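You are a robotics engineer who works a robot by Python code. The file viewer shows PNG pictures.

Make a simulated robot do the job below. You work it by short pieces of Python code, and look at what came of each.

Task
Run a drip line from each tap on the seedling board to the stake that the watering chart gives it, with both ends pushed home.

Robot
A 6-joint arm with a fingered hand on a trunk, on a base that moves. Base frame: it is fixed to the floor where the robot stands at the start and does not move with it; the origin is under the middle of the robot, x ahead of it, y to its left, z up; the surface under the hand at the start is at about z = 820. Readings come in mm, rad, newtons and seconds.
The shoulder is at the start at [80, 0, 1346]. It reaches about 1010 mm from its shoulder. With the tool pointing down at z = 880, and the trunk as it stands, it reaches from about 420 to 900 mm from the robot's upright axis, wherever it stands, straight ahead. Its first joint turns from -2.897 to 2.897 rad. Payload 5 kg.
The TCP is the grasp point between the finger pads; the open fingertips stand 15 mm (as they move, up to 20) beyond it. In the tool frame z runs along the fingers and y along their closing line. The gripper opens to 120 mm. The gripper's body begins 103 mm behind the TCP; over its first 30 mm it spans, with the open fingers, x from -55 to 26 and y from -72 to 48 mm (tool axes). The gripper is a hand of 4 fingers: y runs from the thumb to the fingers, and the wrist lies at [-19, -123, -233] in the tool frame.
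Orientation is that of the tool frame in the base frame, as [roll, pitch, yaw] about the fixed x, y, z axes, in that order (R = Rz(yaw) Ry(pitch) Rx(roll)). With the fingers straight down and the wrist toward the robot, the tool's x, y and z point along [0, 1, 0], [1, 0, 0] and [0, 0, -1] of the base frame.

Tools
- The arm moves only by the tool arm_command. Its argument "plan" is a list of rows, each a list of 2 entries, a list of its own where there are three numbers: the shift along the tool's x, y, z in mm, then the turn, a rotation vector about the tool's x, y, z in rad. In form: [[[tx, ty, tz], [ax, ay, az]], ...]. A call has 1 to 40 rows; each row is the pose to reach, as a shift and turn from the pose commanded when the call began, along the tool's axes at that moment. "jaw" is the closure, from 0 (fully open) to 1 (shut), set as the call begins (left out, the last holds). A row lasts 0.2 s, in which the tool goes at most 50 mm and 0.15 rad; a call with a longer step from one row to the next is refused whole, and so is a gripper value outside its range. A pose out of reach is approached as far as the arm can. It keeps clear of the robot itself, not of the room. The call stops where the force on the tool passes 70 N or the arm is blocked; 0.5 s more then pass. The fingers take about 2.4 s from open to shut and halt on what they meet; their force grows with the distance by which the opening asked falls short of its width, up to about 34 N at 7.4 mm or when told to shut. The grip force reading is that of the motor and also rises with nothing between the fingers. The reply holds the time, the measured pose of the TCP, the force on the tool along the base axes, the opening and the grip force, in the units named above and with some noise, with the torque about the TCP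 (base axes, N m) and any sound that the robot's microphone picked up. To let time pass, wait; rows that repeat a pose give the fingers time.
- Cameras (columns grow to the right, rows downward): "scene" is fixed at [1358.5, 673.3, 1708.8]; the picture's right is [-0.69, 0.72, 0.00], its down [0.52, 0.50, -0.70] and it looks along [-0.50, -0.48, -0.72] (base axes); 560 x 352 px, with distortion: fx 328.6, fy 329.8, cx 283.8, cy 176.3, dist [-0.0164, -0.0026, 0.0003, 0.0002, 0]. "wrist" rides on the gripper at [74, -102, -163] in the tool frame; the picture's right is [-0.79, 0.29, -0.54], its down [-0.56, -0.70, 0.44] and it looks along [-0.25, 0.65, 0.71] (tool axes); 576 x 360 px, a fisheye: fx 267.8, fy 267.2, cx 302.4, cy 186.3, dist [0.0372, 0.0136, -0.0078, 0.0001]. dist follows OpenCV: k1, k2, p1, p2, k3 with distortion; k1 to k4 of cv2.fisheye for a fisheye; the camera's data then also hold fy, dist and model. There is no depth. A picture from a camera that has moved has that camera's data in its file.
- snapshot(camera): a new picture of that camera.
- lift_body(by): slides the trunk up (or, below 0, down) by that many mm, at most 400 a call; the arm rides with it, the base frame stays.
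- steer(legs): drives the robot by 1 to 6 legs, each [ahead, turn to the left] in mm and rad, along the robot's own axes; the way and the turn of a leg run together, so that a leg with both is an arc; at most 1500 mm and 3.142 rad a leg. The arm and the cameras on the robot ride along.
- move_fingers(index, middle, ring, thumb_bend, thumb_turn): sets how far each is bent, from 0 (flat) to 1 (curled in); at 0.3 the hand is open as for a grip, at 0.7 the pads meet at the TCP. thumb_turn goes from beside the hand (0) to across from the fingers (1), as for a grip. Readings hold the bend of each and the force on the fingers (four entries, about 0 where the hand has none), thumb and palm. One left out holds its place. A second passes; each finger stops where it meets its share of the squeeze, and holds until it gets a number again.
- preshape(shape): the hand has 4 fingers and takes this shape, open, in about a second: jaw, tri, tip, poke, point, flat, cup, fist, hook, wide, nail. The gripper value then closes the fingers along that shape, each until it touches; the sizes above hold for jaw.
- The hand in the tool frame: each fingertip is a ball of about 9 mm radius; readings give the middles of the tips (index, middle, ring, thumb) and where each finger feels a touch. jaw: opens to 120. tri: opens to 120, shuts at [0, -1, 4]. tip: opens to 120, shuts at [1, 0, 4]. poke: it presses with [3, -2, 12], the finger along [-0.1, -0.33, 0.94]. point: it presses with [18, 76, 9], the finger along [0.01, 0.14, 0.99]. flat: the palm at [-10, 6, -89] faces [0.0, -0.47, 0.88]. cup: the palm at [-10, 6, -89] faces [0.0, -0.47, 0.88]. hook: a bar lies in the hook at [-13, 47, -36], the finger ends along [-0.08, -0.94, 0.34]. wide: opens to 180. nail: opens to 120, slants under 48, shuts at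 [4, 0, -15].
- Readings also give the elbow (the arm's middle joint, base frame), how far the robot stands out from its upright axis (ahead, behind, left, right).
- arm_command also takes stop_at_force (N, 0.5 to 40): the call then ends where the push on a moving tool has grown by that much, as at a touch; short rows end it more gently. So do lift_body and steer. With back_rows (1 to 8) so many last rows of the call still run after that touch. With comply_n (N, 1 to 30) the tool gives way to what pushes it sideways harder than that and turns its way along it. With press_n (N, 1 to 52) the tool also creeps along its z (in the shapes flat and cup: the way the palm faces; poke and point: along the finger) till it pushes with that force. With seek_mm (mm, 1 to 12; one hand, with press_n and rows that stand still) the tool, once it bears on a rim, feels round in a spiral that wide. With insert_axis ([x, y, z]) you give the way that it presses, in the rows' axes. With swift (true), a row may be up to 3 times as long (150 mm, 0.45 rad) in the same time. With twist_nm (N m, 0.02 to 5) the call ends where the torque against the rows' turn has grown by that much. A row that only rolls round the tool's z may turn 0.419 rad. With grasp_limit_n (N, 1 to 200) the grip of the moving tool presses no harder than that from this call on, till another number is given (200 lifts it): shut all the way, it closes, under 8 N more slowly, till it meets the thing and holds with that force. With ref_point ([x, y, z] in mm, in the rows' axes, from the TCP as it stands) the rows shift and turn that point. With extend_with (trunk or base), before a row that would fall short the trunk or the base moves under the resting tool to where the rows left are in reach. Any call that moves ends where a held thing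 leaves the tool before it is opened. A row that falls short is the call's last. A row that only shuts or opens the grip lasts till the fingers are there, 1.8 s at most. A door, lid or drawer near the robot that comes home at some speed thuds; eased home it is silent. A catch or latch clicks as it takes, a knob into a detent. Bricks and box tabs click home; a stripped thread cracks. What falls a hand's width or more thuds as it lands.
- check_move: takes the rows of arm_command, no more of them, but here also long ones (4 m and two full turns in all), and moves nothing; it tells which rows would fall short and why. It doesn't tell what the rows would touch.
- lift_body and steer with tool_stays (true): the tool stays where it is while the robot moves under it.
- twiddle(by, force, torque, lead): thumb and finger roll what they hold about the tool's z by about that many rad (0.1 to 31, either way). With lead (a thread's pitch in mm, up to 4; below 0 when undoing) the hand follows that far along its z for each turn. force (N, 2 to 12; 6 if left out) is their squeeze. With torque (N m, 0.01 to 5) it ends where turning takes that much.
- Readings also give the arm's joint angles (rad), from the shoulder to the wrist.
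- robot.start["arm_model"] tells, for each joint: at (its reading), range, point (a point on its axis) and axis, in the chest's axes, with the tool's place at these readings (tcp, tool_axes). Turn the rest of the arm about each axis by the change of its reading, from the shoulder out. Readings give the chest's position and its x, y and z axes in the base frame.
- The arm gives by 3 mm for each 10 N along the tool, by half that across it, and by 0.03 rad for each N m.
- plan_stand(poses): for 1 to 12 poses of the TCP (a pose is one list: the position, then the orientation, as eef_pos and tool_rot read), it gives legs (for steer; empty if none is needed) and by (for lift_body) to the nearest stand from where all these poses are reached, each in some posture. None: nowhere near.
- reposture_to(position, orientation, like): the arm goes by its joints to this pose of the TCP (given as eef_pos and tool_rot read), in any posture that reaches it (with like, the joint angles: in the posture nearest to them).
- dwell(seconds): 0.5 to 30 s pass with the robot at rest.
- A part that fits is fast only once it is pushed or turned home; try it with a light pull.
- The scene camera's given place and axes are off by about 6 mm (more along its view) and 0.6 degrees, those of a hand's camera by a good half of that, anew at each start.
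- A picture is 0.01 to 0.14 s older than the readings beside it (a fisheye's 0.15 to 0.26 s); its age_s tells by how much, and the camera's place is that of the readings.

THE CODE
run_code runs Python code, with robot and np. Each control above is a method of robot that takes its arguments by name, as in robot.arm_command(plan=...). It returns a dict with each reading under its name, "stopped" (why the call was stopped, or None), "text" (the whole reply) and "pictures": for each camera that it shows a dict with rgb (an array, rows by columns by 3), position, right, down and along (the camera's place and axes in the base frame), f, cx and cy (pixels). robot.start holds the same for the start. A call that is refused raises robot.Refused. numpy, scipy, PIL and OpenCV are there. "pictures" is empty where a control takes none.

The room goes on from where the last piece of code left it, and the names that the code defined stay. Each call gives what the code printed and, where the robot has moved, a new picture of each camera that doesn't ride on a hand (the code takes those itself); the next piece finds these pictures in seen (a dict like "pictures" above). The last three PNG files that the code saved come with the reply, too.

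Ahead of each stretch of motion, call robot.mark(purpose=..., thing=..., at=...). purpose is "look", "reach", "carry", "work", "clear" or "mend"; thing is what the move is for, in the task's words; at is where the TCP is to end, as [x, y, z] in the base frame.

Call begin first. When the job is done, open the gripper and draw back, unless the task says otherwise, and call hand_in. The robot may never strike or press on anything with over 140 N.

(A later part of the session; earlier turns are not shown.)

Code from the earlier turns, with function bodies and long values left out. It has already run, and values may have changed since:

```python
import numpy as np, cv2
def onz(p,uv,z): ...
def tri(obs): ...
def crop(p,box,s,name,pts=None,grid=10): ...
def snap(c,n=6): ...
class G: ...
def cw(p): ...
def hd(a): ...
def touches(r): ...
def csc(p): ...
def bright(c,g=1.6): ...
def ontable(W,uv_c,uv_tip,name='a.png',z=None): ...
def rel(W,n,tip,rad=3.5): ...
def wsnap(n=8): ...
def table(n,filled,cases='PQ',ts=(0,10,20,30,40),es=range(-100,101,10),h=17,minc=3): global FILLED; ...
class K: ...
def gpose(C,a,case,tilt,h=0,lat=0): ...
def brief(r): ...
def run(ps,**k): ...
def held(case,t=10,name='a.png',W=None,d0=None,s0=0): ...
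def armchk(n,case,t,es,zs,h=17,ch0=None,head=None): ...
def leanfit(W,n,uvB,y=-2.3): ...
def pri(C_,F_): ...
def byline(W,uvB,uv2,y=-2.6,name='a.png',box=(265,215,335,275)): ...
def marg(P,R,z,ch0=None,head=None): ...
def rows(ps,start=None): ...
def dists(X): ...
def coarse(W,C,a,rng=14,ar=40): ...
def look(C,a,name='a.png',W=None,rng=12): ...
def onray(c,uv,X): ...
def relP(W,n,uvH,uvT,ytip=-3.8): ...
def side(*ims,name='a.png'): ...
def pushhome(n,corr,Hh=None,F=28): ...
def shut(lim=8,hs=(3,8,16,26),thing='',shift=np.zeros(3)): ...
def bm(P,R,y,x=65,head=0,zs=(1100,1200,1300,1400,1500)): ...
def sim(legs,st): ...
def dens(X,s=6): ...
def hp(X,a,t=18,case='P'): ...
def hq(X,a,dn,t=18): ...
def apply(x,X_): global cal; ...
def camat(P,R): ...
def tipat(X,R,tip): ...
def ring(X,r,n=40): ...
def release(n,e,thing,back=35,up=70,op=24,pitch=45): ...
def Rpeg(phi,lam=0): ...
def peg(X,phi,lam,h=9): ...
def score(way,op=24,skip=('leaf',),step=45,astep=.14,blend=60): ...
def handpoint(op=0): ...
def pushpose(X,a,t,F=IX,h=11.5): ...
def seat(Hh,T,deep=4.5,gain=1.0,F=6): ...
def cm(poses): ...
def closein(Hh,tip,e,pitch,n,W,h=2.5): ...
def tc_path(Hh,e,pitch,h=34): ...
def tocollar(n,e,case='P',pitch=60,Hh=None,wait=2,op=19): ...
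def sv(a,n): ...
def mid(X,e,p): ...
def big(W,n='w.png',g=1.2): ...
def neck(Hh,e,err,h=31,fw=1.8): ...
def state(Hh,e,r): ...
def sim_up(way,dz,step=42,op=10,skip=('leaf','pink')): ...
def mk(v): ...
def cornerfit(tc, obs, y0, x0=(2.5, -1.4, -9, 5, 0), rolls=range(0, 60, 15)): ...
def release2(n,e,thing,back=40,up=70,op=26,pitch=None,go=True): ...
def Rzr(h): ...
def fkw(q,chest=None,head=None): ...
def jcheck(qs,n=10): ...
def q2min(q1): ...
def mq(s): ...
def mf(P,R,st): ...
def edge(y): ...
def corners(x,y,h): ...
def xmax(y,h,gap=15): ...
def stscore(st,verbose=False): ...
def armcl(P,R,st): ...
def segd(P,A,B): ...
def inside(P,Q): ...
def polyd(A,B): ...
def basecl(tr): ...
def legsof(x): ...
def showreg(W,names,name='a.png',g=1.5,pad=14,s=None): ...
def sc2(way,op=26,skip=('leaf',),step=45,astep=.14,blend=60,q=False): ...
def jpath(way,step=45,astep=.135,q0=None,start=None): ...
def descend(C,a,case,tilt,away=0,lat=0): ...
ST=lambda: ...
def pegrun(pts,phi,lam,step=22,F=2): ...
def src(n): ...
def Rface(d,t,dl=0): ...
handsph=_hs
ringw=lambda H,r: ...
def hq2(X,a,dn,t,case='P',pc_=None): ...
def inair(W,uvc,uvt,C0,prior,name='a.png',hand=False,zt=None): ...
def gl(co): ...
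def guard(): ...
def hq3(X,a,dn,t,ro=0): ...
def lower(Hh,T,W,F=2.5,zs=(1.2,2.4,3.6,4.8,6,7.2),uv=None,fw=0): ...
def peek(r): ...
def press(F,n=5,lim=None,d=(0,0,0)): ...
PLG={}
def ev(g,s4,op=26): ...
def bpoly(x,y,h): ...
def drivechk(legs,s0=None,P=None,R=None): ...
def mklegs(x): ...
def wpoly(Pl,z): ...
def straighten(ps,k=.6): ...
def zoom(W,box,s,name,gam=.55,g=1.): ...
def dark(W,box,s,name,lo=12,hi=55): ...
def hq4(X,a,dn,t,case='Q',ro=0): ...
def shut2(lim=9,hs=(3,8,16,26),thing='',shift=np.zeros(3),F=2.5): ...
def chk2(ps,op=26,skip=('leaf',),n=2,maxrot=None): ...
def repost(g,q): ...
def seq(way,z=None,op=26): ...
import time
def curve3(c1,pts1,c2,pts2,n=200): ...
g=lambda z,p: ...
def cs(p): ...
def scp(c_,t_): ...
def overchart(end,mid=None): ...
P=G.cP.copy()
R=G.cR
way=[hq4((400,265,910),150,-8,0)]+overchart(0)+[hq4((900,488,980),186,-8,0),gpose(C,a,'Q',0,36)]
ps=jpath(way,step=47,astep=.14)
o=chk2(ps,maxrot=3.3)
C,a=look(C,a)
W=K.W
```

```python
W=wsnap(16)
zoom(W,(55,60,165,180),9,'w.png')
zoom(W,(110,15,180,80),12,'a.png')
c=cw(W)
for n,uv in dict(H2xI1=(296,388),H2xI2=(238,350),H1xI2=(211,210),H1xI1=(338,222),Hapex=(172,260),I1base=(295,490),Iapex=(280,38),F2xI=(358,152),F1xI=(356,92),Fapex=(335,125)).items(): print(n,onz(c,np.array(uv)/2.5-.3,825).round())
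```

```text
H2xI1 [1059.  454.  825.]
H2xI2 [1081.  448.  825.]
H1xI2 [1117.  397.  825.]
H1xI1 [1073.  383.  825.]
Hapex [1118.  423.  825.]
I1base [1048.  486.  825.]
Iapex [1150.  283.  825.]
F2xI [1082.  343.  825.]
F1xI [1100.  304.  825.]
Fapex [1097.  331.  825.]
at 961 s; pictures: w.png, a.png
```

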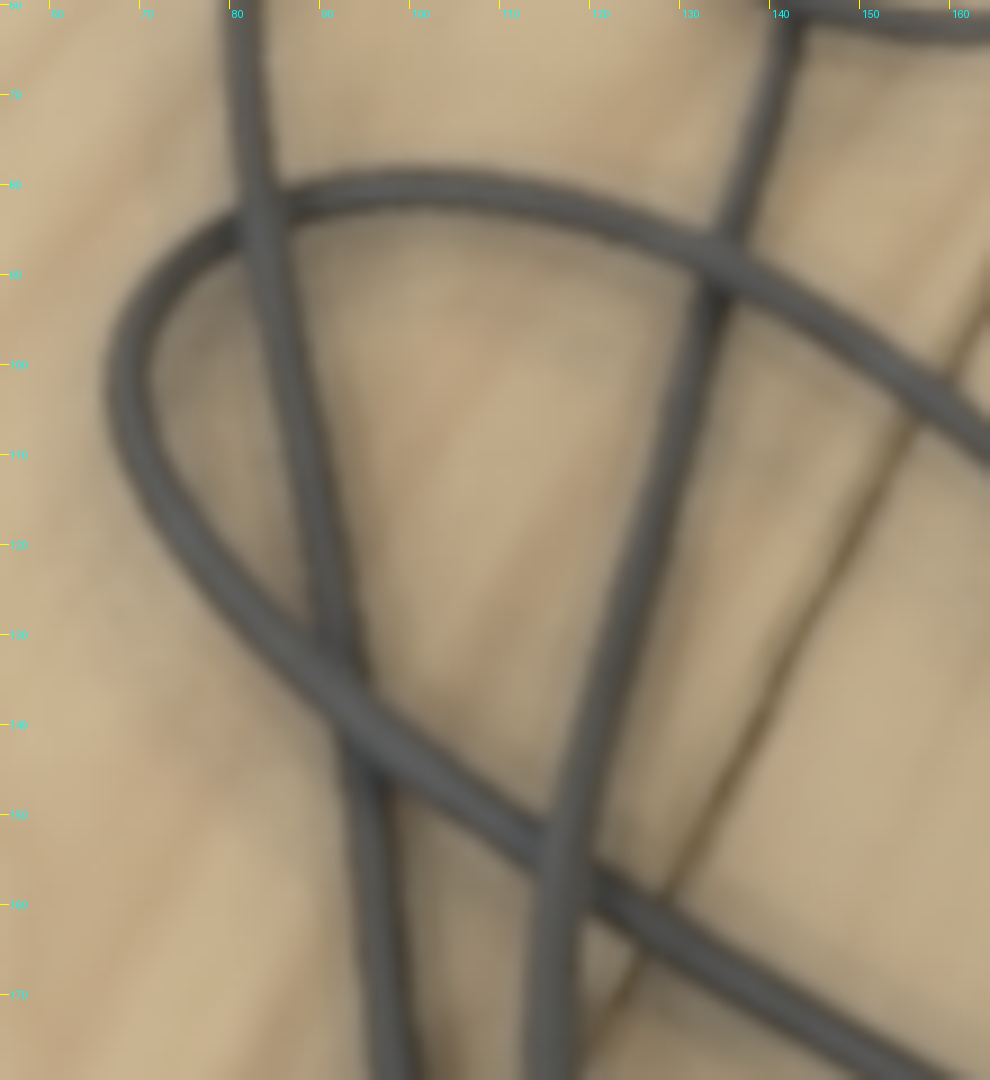

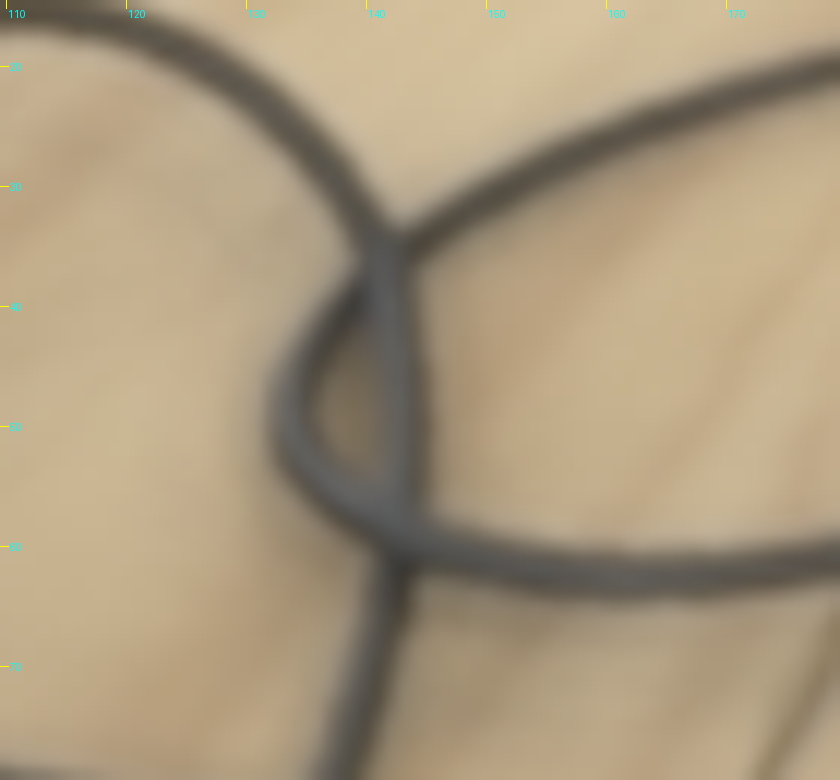

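```python
C1,a1=ontable(W,np.array((732,535))/2.5-.3,np.array((775,565))/2.5-.3,'a.png')
print('lat',(C1-C)@hd(a+90),'along',(C1-C)@hd(a))
H=handsph(26);g=gpose(C,a,'Q',0,0);X=H[:,:3]@g[1].T+g[0]
d_=np.array([np.linalg.norm(X-(C1+s*hd(a1)),axis=1)-H[:,3]-7.5 for s in(-10,0,10)]).min(0);i=np.argsort(d_)[:3];print(d_[i].round(1),H[i].round(1))
print(G.r['fingertips'])
```

```text
cost 0.066 [907.82 461.04 827.32] heading 154.7 slope 0.00
lat 39.607178868396936 along -1.6636066050526275
[-8.4 -8.4 -6.6] [[  4.   38.  -20.    9.5]
 [  4.   38.  -20.    9.5]
 [  3.5  29.5 -17.    9.2]]
[[4.8, 22.0, -14.8], [-11.5, -4.0, -56.4], [-32.4, -8.2, -65.9], [3.4, -22.9, -17.1]]
at 961 s; pictures: a.png
```

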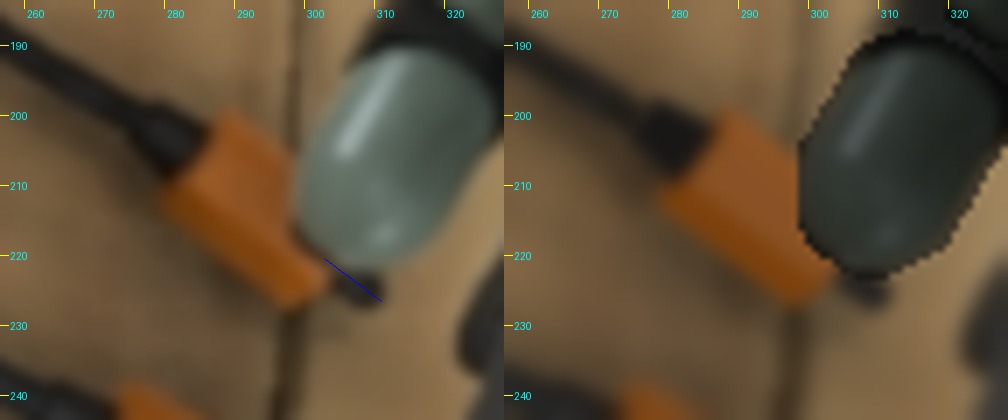

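```python
Cg=C+1.0*hd(a-90)*0+np.array([-1.0,-1.0,0])*0
robot.mark(purpose='reach',thing='drip line',at=gpose(C,a,'Q',0,0,-18)[0].round().tolist())
dz=descend(C,a,'Q',0,away=-1)
```

```text
t 962.9 P [917.4, 505.1, 822.9] F [0.3, -1.0, 2.4] w 27.3 ff 2.7 0.1 ['touch: [[2.3, 41.6, -12.1], -, -, -]'] stopped in row 4: the force on the tool changed by as much as was aske
touch [array([906.3, 465.1, 835.4]), None, None, None] dz 7.1
at 963 s; pictures: scene, w.png
```

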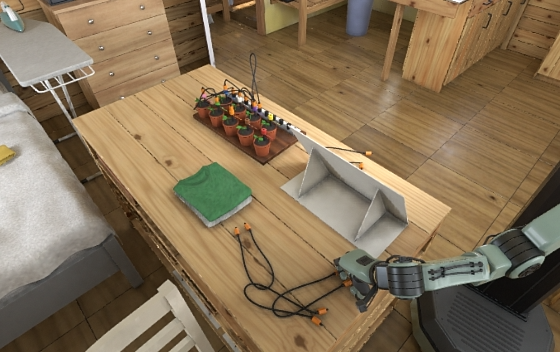

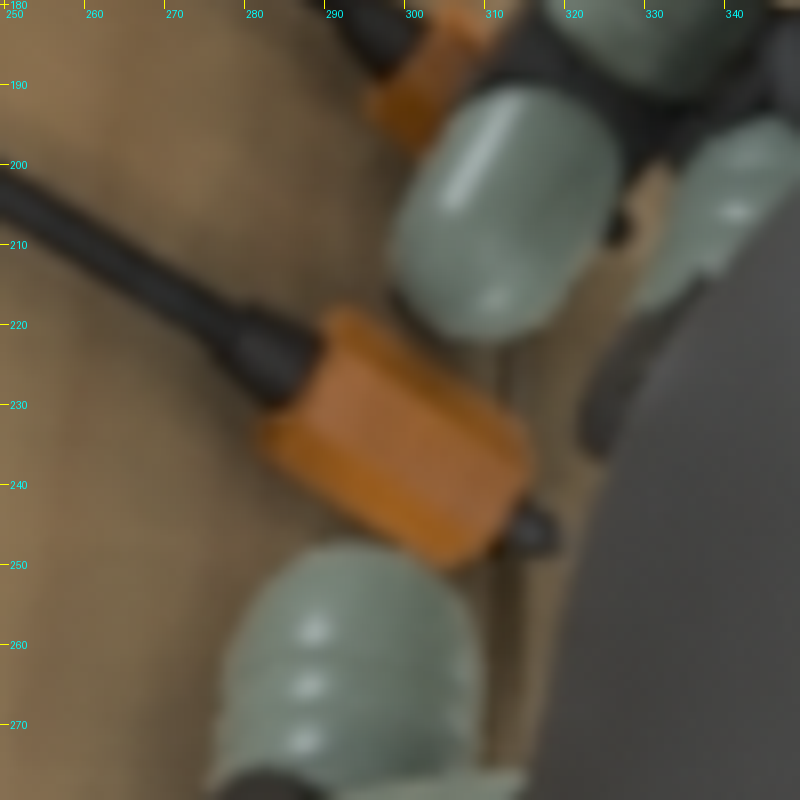

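```python
f=lambda h,l:gpose(C,a,'Q',0,h,l)
ps=[f(10,-10),f(10,-15),f(10,-20),f(7,-21),f(4,-21),f(1,-21),f(-2,-21),f(-5,-21)]
r=run(ps,stop_at_force=3.5);print('dz',(G.P-f(0,0)[0])[2],[None if t is None else t.round(1) for t in touches(r)])
W=wsnap(6);K.W=W;crop(bright(W,1.3),(250,180,350,280),8,'w.png')
```

```text
t 965.1 P [920.4, 519.7, 814.4] F [0.7, 0.6, 2.9] w 25.9 ff 2.1 0.1 ['touch: [[8.5, 16.7, -5.8], -, -, -]'] stopped in row 8: the force on the tool changed by as much as was aske
dz -1.3999999999999773 [array([923.2, 501.1, 820.1]), None, None, None]
at 965 s; pictures: scene, w.png
```

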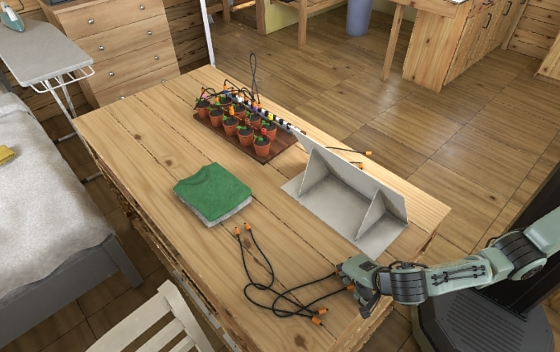

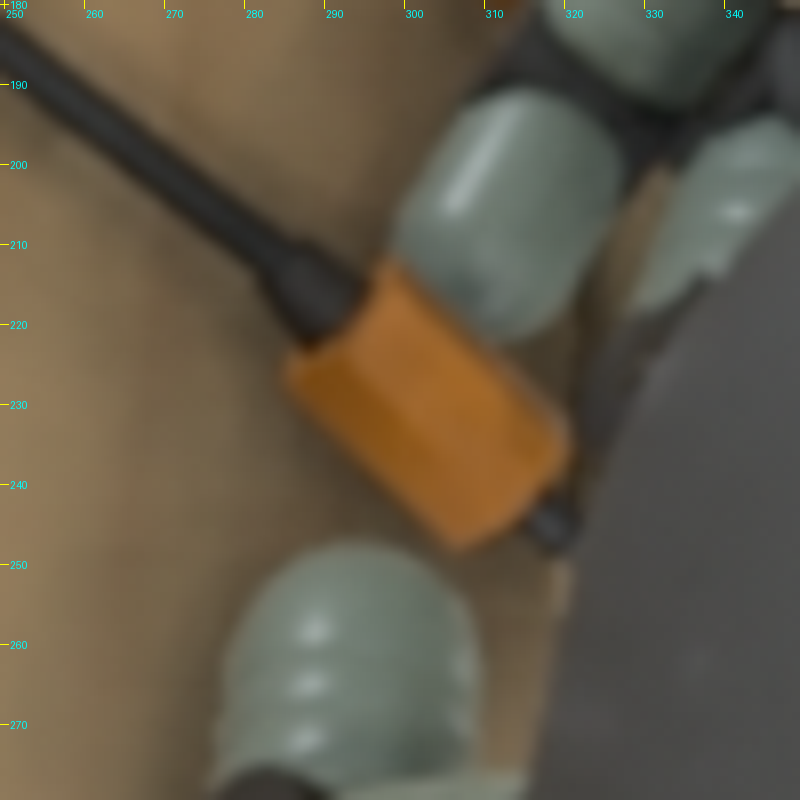

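```python
r=shut2(9,(3,8,14),'drip line',shift=1.5*hd(a+90))
W=wsnap(6);K.W=W;crop(bright(W,1.3),(250,180,350,280),8,'a.png');big(W,'w.png')
```

```text
t 966.6 P [919.9, 516.4, 813.4] F [0.4, 0.2, 0.9] w 11.2 ff 5.3 5.2 ['mean force: [-0.03, -0.44, 1.38]', 'touch: [[5.6, 6.6, -12.3], -, -, [2.7, -9.6, -13.2]]'] 
t 967.7 P [919.2, 517.5, 825.9] F [-1.0, -0.2, 0.7] w 7.0 ff 6.2 6.4 ['touch: [[0.6, 4.2, -8.8], -, -, [1.3, -9.3, -10.1]]']
at 968 s; pictures: scene, a.png, w.png
```

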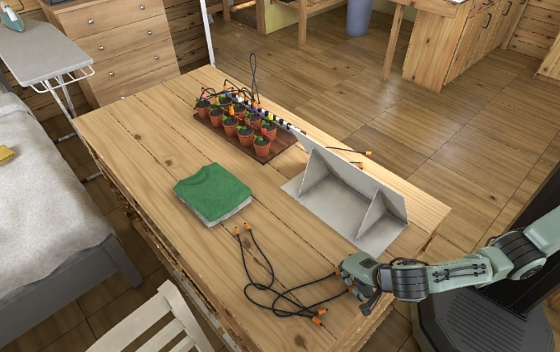

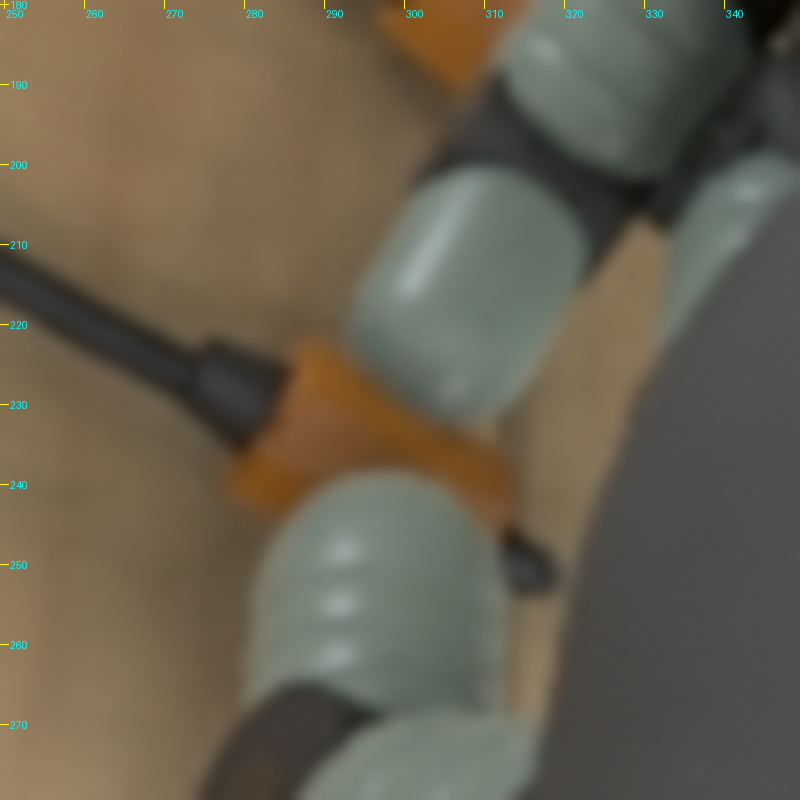

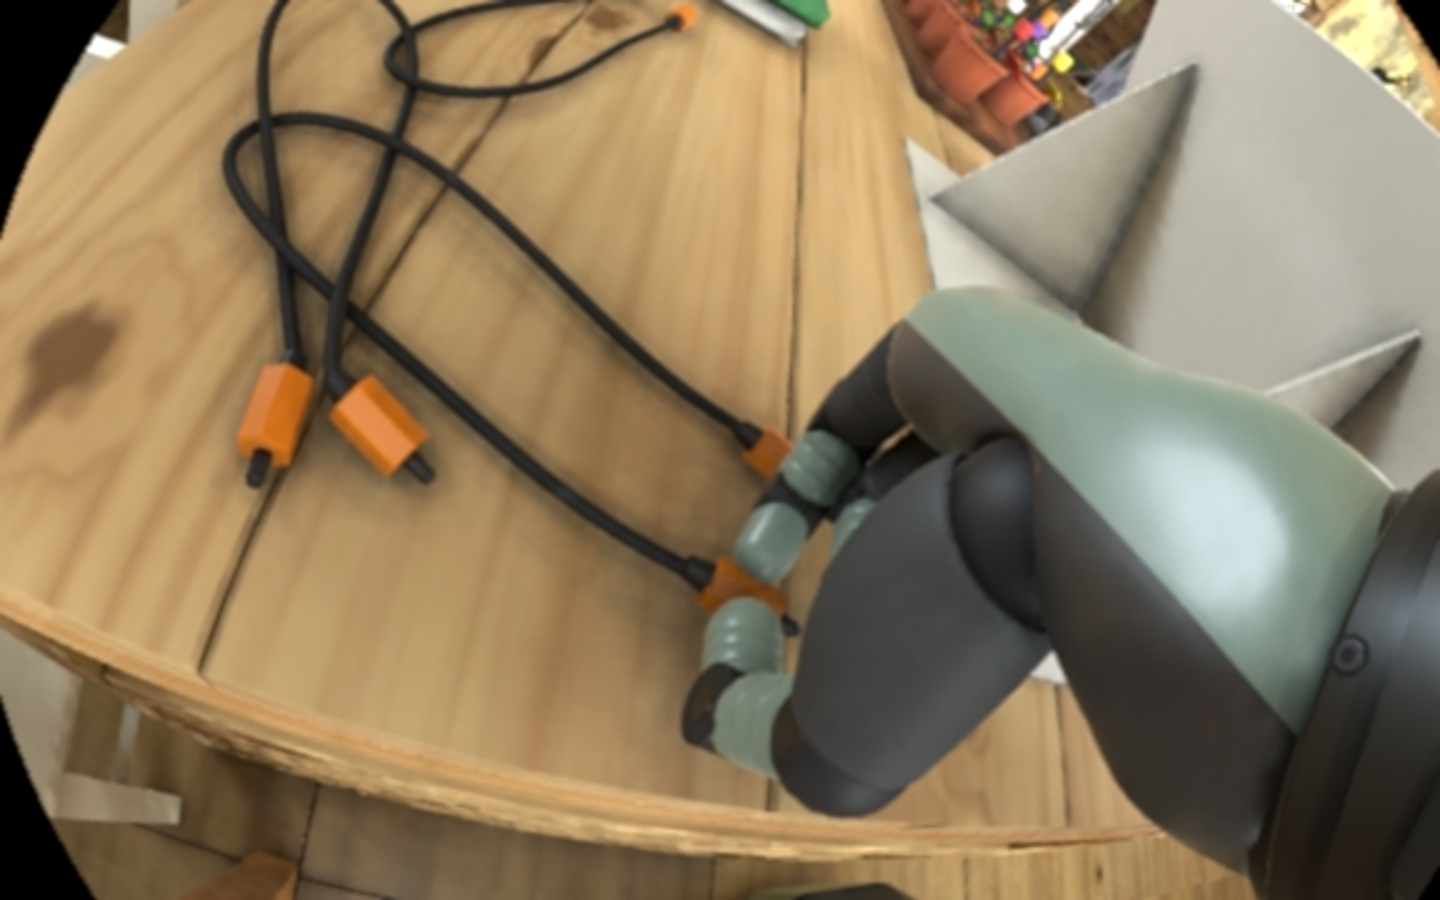

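```python
def watch(n=6,dt=1.0):
    for i in range(n):
        r_=robot.snapshot(camera='wrist');t_=r_['text']
        print([l for l in t_.split('\n') if l.startswith(('time','grip_w','finger f','touch'))] or list(r_.keys()))
        time.sleep(dt)
watch(4,.7)
```

```text
['stopped', 'text', 'taken', 'pictures']
['stopped', 'text', 'taken', 'pictures']
['stopped', 'text', 'taken', 'pictures']
['stopped', 'text', 'taken', 'pictures']
at 968 s; pictures: none, as the robot has not moved
```

```python
w1=[hq4((940,548,850),163,-5,0),hq4((985,575,885),168,-18,0),hq4((1040,572,960),190,-42,0),hq4((1075,530,1050),222,-62,0)]
print(seq(w1));ps=jpath(w1,step=22,astep=.09);o=chk2(ps,op=8,maxrot=2.3)
w2=[hq4((1080,480,1200),255,-75,0),hq4((1070,450,1340),268,-78,0),hq4((950,400,1480),255,-78,0),hq4((750,370,1500),235,-78,0),hq4((580,350,1450),215,-75,0),hq4((500,330,1300),205,-72,0)]
print(seq(w2))
```

```text
[(0.21, -1.8, 1.2, 132), (0.19, -1.8, 1.2, 192), None, None]
no ik
[(0.85, -1.2, -0.7, 234), (0.83, -1.2, -1.1, 205), (0.61, -1.4, -1.2, 212), (0.38, -1.6, -1.3, 170), (0.28, -1.7, -1.3, 133), (0.33, -1.7, -1.2, 132)]
at 968 s; pictures: none, as the robot has not moved
```

```python
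for X_ in [(1020,575,930),(1040,572,960),(1060,555,1000),(1075,530,1050)]:
    print(X_)
    for p_ in (-20,-35,-50,-65):
        print('  ',p_,[(h_,ev(hq4(X_,h_,p_,0),ST())[0]) for h_ in (170,185,200,215,230,245)])
```

```text
(1020, 575, 930)
   -20 [(170, -1), (185, 0.26), (200, 0.33), (215, 0.41), (230, 0.48), (245, 0.54)]
   -35 [(170, -1), (185, -1), (200, 0.35), (215, 0.41), (230, 0.51), (245, 0.6)]
   -50 [(170, -1), (185, -1), (200, -1), (215, 0.44), (230, 0.55), (245, 0.68)]
   -65 [(170, -1), (185, -1), (200, -1), (215, -1), (230, 0.58), (245, 0.76)]
(1040, 572, 960)
   -20 [(170, -1), (185, 0.3), (200, 0.33), (215, 0.4), (230, 0.47), (245, 0.52)]
   -35 [(170, -1), (185, -1), (200, 0.12), (215, 0.42), (230, 0.5), (245, 0.58)]
   -50 [(170, -1), (185, -1), (200, -1), (215, 0.26), (230, 0.54), (245, 0.66)]
   -65 [(170, -1), (185, -1), (200, -1), (215, -1), (230, 0.54), (245, 0.74)]
(1060, 555, 1000)
   -20 [(170, -1), (185, -1), (200, 0.37), (215, 0.42), (230, 0.47), (245, 0.51)]
   -35 [(170, -1), (185, -1), (200, -1), (215, 0.45), (230, 0.51), (245, 0.57)]
   -50 [(170, -1), (185, -1), (200, -1), (215, -1), (230, 0.56), (245, 0.66)]
   -65 [(170, -1), (185, -1), (200, -1), (215, -1), (230, 0.41), (245, 0.75)]
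(1075, 530, 1050)
   -20 [(170, -1), (185, -1), (200, 0.24), (215, 0.44), (230, 0.48), (245, 0.51)]
   -35 [(170, -1), (185, -1), (200, -1), (215, 0.24), (230, 0.52), (245, 0.57)]
   -50 [(170, -1), (185, -1), (200, -1), (215, -1), (230, 0.51), (245, 0.65)]
   -65 [(170, -1), (185, -1), (200, -1), (215, -1), (230, 0.25), (245, 0.75)]
at 968 s; pictures: none, as the robot has not moved
```

```python
w1=[hq4((940,548,848),163,-4,0),hq4((985,582,875),173,-12,0),hq4((1032,585,925),196,-22,0),hq4((1065,560,1000),218,-42,0)]
print(seq(w1));ps=jpath(w1,step=22,astep=.09);o=chk2(ps,op=8,maxrot=2.3)
assert o
robot.mark(purpose='carry',thing='drip line',at=ps[-1][0].round().tolist())
r=run(ps)
S=snap('scene',4);W=wsnap(4);crop(S,(215,200,400,352),7,'s.png');big(W,'w.png')
```

```text
[(0.21, -1.8, 1.2, 132), (0.21, -1.8, 1.1, 193), (0.33, -1.7, 0.7, 238), (0.38, -1.5, 0.3, 263)]
turn 1.26 net 1.21 way 259 q7 0.29..1.23
rows 18 marg 0.21 maxdq 0.07 [(31.0, 'table', 'hand', 0), (108.4, 'chart', 'hand', 0)] ok
t 971.9 P [1057.4, 554.4, 994.9] F [1.0, 0.8, -0.4] w 5.8 ff 8.5 8.0 ['touch: [[2.8, 5.0, -8.2], -, -, [2.6, -8.9, -12.2]]']
at 972 s; pictures: scene, s.png, w.png
```

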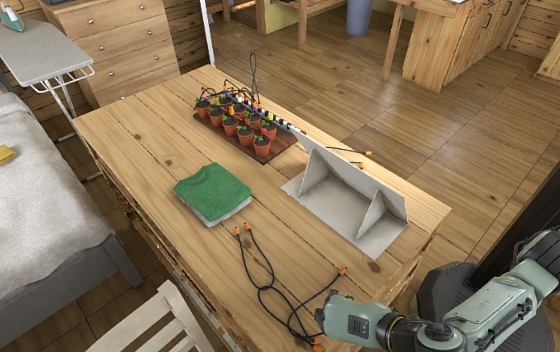

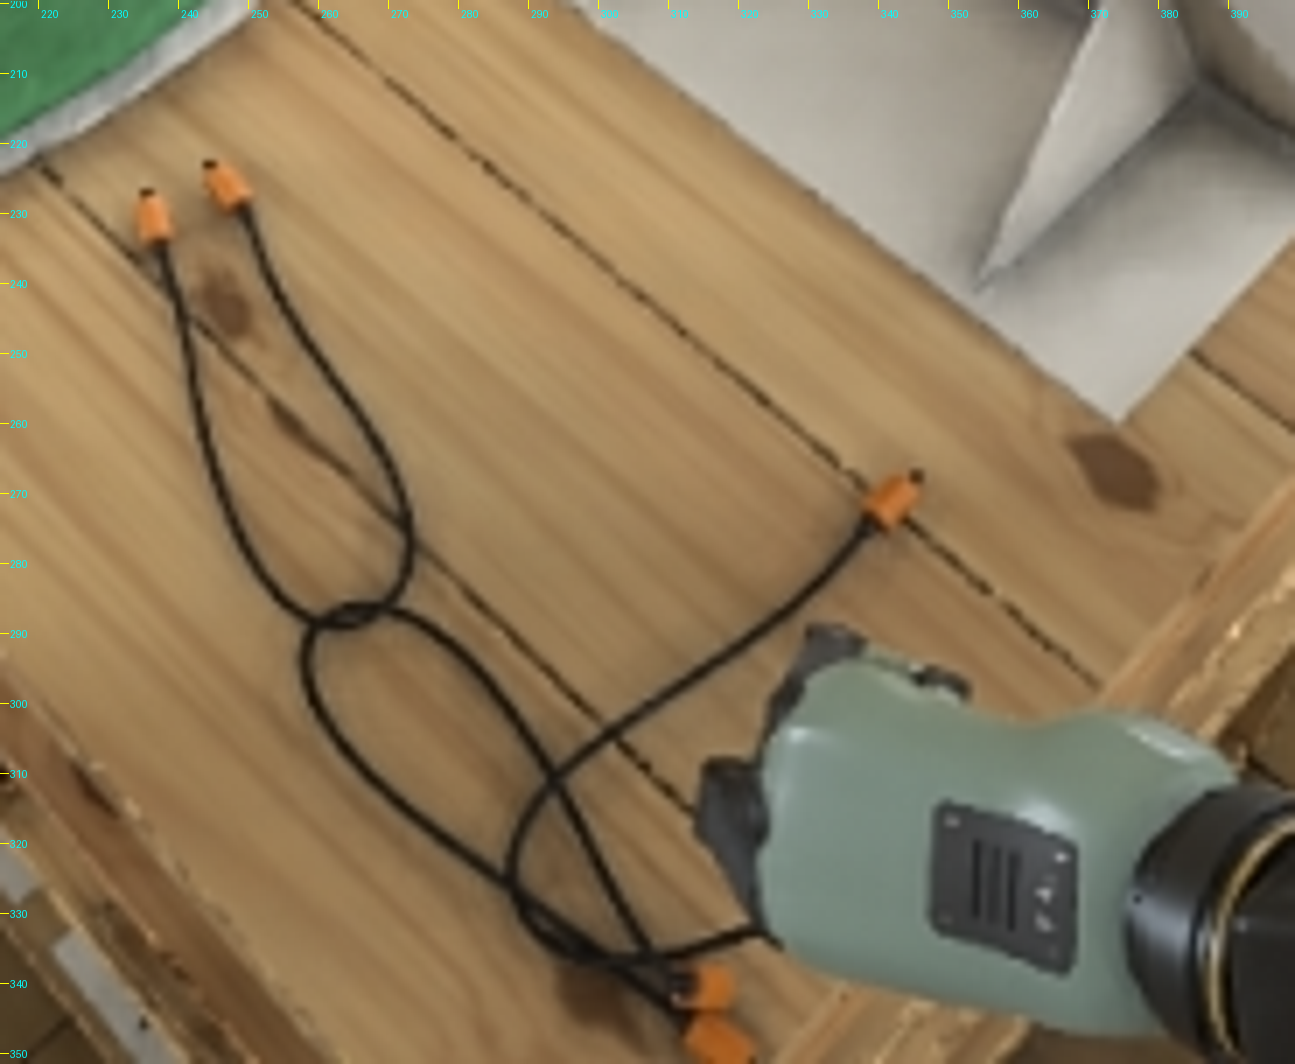

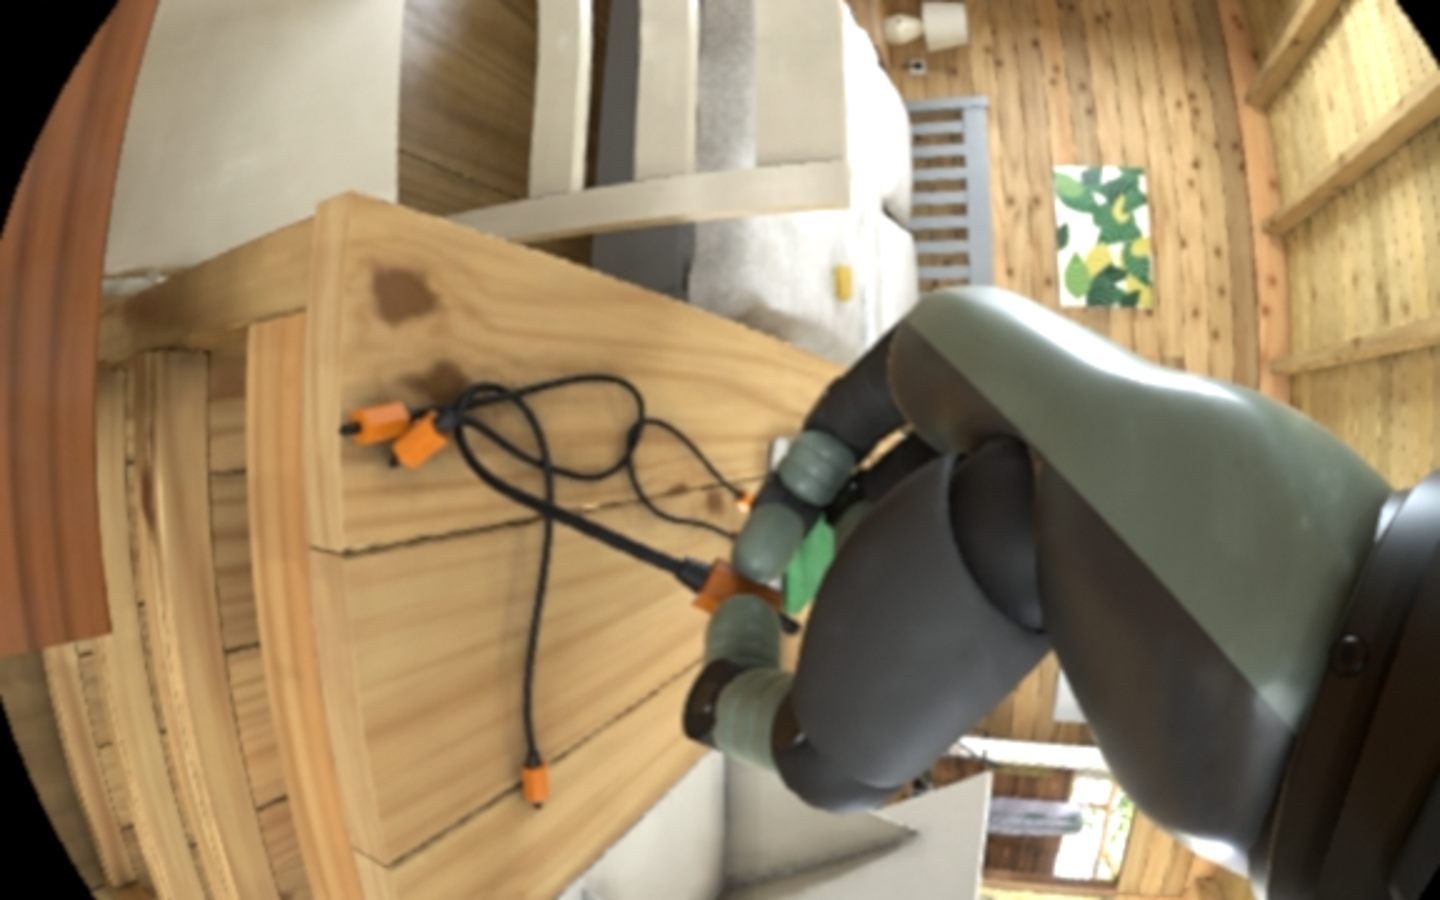

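```python
W=wsnap(16);zoom(W,(130,135,270,215),9,'w.png');crop(bright(W,1.3),(250,180,350,280),8,'a.png')
c=cw(W)
for n,uv in dict(I2=(380,423),I1=(420,445),edge=(345,300),edge2=(345,550),corner=(352,192),H1=(536,785)).items(): print(n,onz(c,np.array(uv)/2.5-.3,827 if n[0] in 'IH' else 820.5).round())
```

```text
I2 [1112.  548.  827.]
I1 [1100.  526.  827.]
edge [1164.  561.  820.]
edge2 [1060.  567.  820.]
corner [1210.  560.  820.]
H1 [897. 470. 827.]
at 972 s; pictures: w.png, a.png
```

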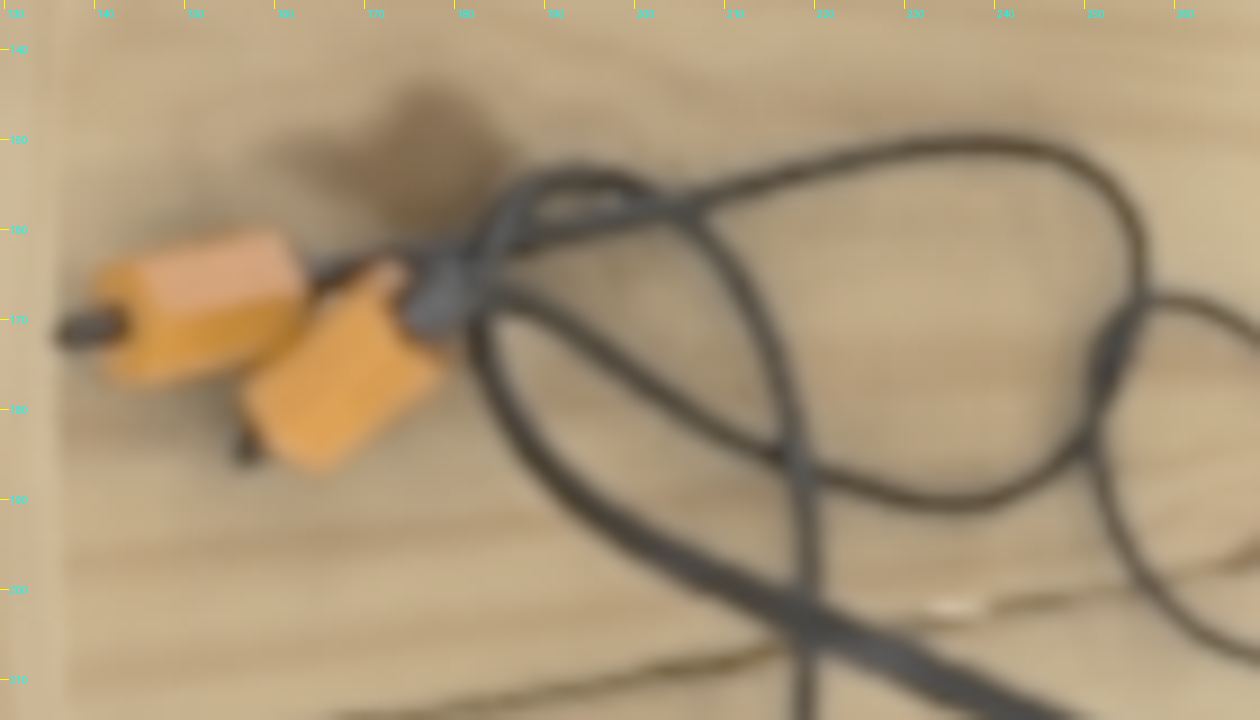

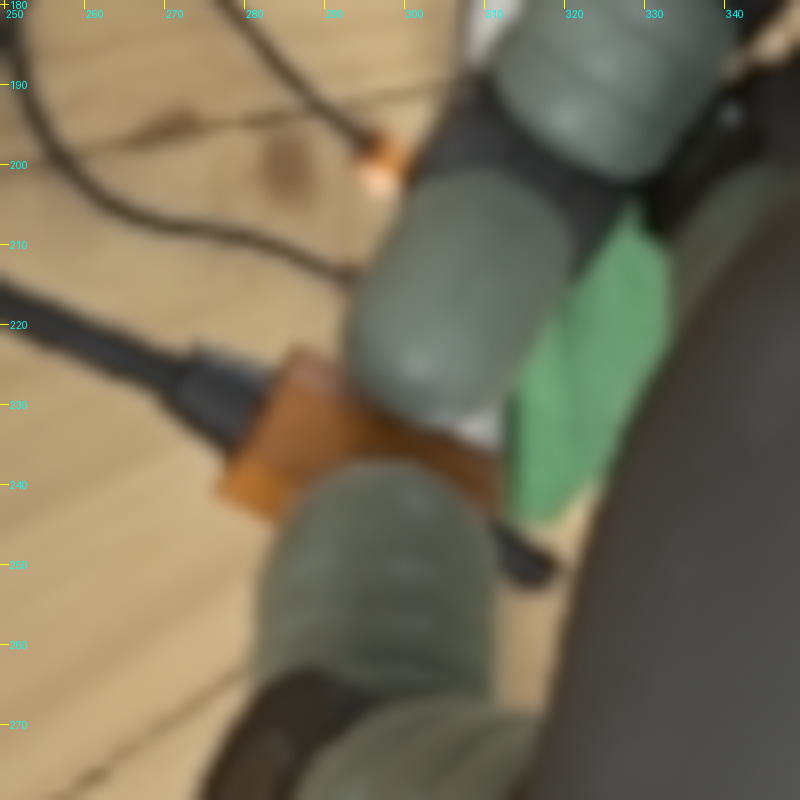

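```python
w1=[hq4((1085,535,1070),236,-58,0),hq4((1085,495,1170),252,-72,0)]
print(seq(w1));ps=jpath(w1,step=20,astep=.08);o=chk2(ps,op=8,maxrot=2.3)
assert o
robot.mark(purpose='carry',thing='drip line',at=ps[-1][0].round().tolist())
r=run(ps)
S=snap('scene',4);W=wsnap(4);crop(S,(215,200,400,352),7,'s.png');big(W,'w.png')
```

```text
[(0.55, -1.4, -0.1, 266), (0.81, -1.2, -0.6, 244)]
turn 0.79 net 0.79 way 193 q7 -0.61..0.26
rows 13 marg 0.39 maxdq 0.09 [(99.0, 'table', 'hand', 0), (244.3, 'chart', 'arm', 12)] ok
t 975.0 P [1081.2, 486.5, 1171.7] F [0.4, -0.7, 0.4] w 5.8 ff 8.5 7.9 ['touch: [[2.1, 4.8, -8.2], -, -, [3.0, -8.4, -10.6]]']
at 975 s; pictures: scene, s.png, w.png
```

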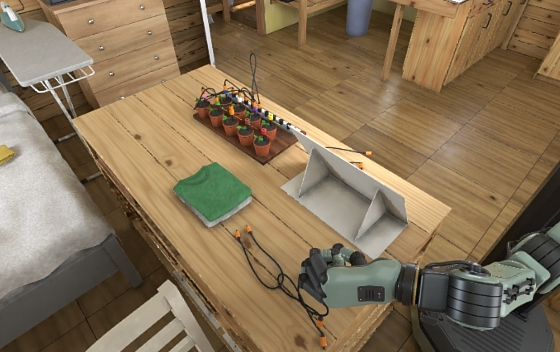

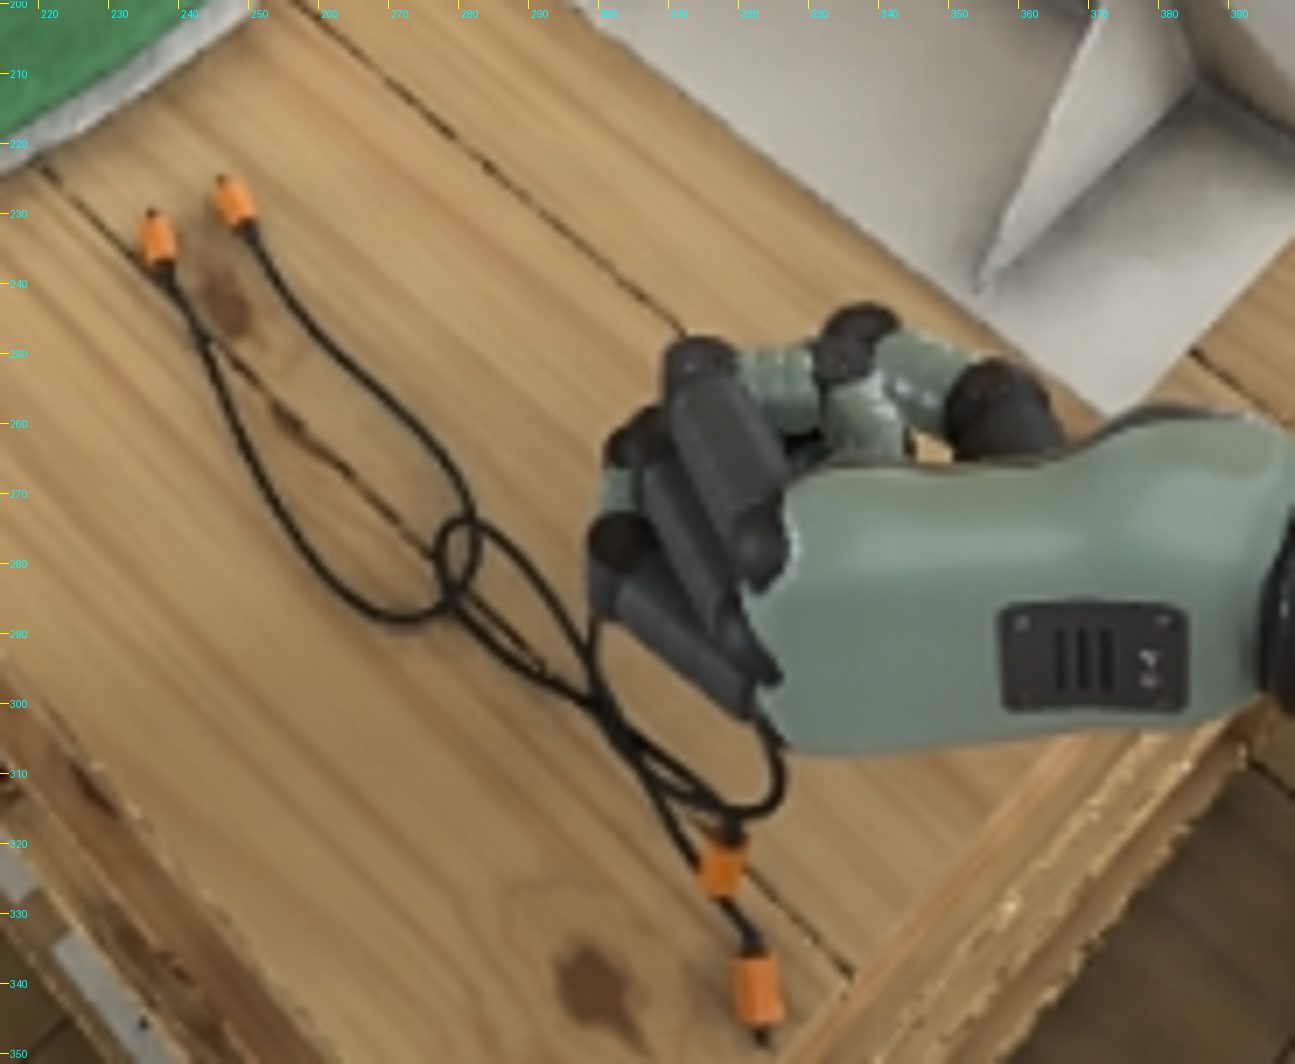

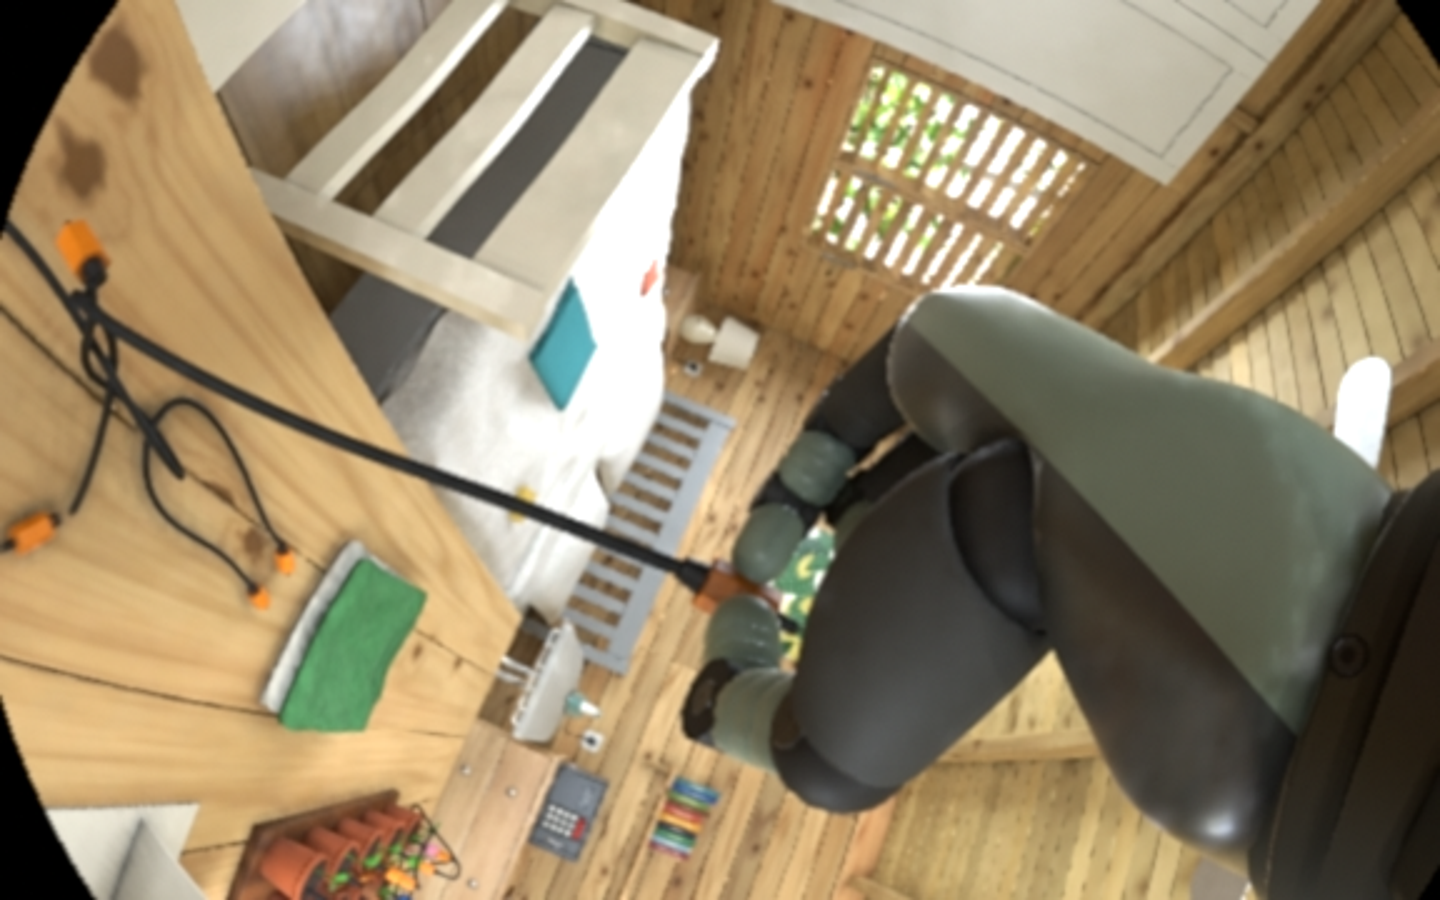

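```python
S=snap('scene',12);W=wsnap(12);zoom(W,(0,75,125,250),6,'w.png');crop(S,(265,255,345,352),11,'s.png')
```

```text
at 977 s; pictures: w.png, s.png
```

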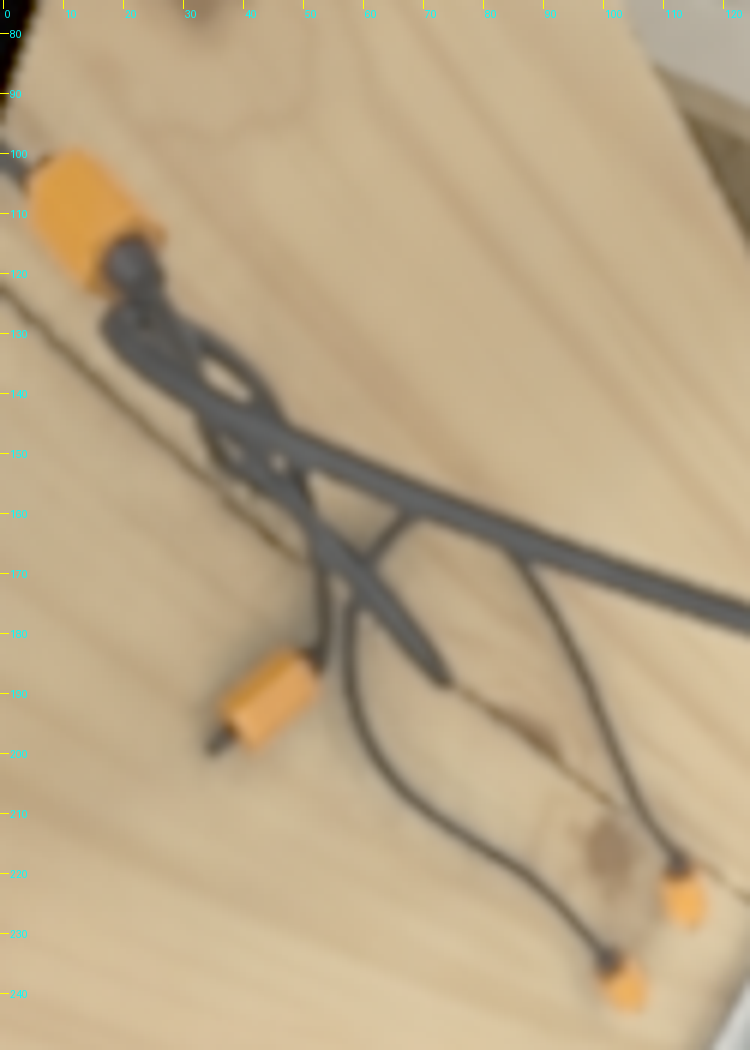

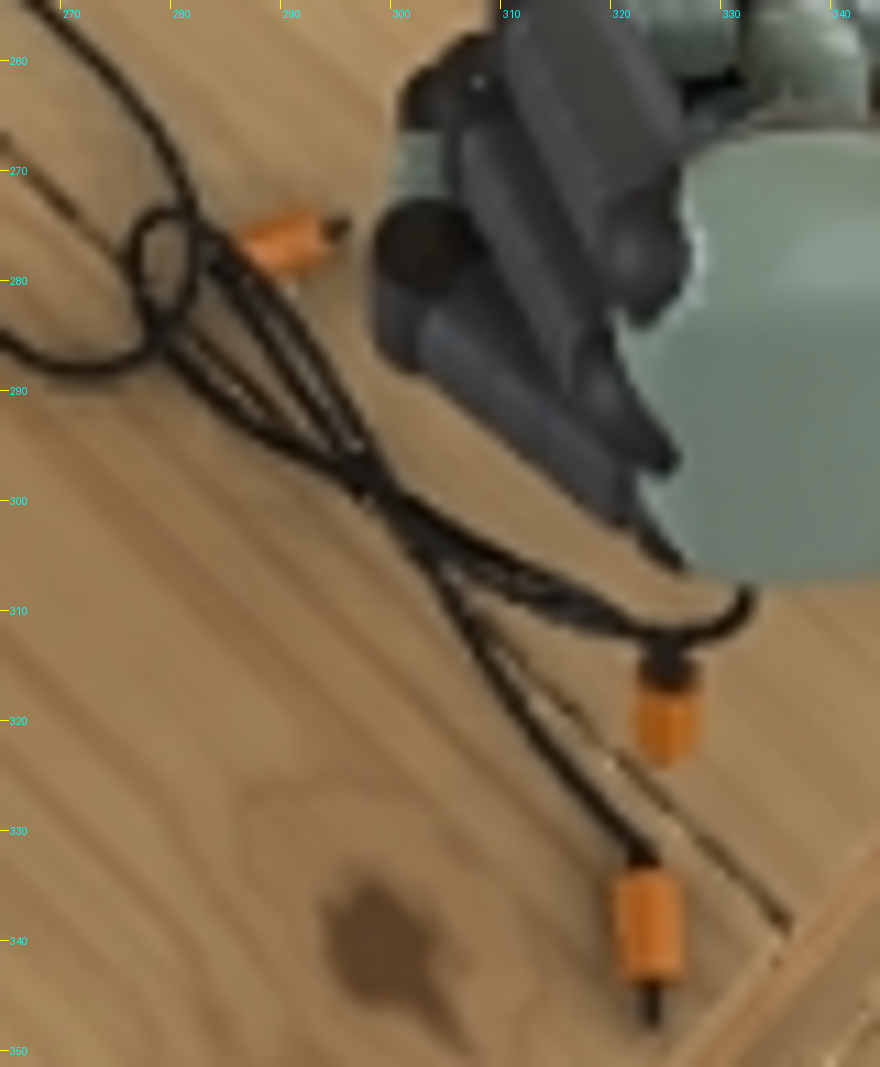

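```python
cS=csc(S);c=cw(W)
def tr(a,b):
    o=tri([(cS,np.array(a,float)),(c,np.array(b,float))]);return o
for n,(a_,b_) in dict(I1=((325,320),(14,111)),I1boot=((324.5,314),(21.5,118.5)),H1=((290,276.5),(44,191)),Iapex=((279,273.8),(74,189)),twist=((300,300),(42,153)),F2=((248,228),(103,238))).items():
    print(n,tr(a_,b_))
for z in (827,850,880): print(onz(cS,(323.5,338.5),z).round())
```

```text
I1 (array([1069.56,  526.05,  893.47]), [array([-0.1 , -0.97]), array([-0.37, -2.37])])
I1boot (array([1066.29,  520.72,  908.11]), [array([0.02, 0.2 ]), array([0.08, 0.49])])
H1 (array([1015.41,  362.32,  822.08]), [array([ 0.03, -0.14]), array([-0.03, -0.28])])
Iapex (array([1043.36,  345.34,  857.62]), [array([ 0.14, -0.56]), array([-0.1 , -1.08])])
twist (array([1059.19,  437.88,  858.96]), [array([ 0.14, -1.47]), array([-0.34, -3.1 ])])
F2 (array([983.12, 145.25, 821.67]), [array([-0.17,  0.36]), array([0.05, 0.61])])
[1087.  542.  827.]
[1094.  546.  850.]
[1104.  550.  880.]
at 977 s; pictures: none, as the robot has not moved
```

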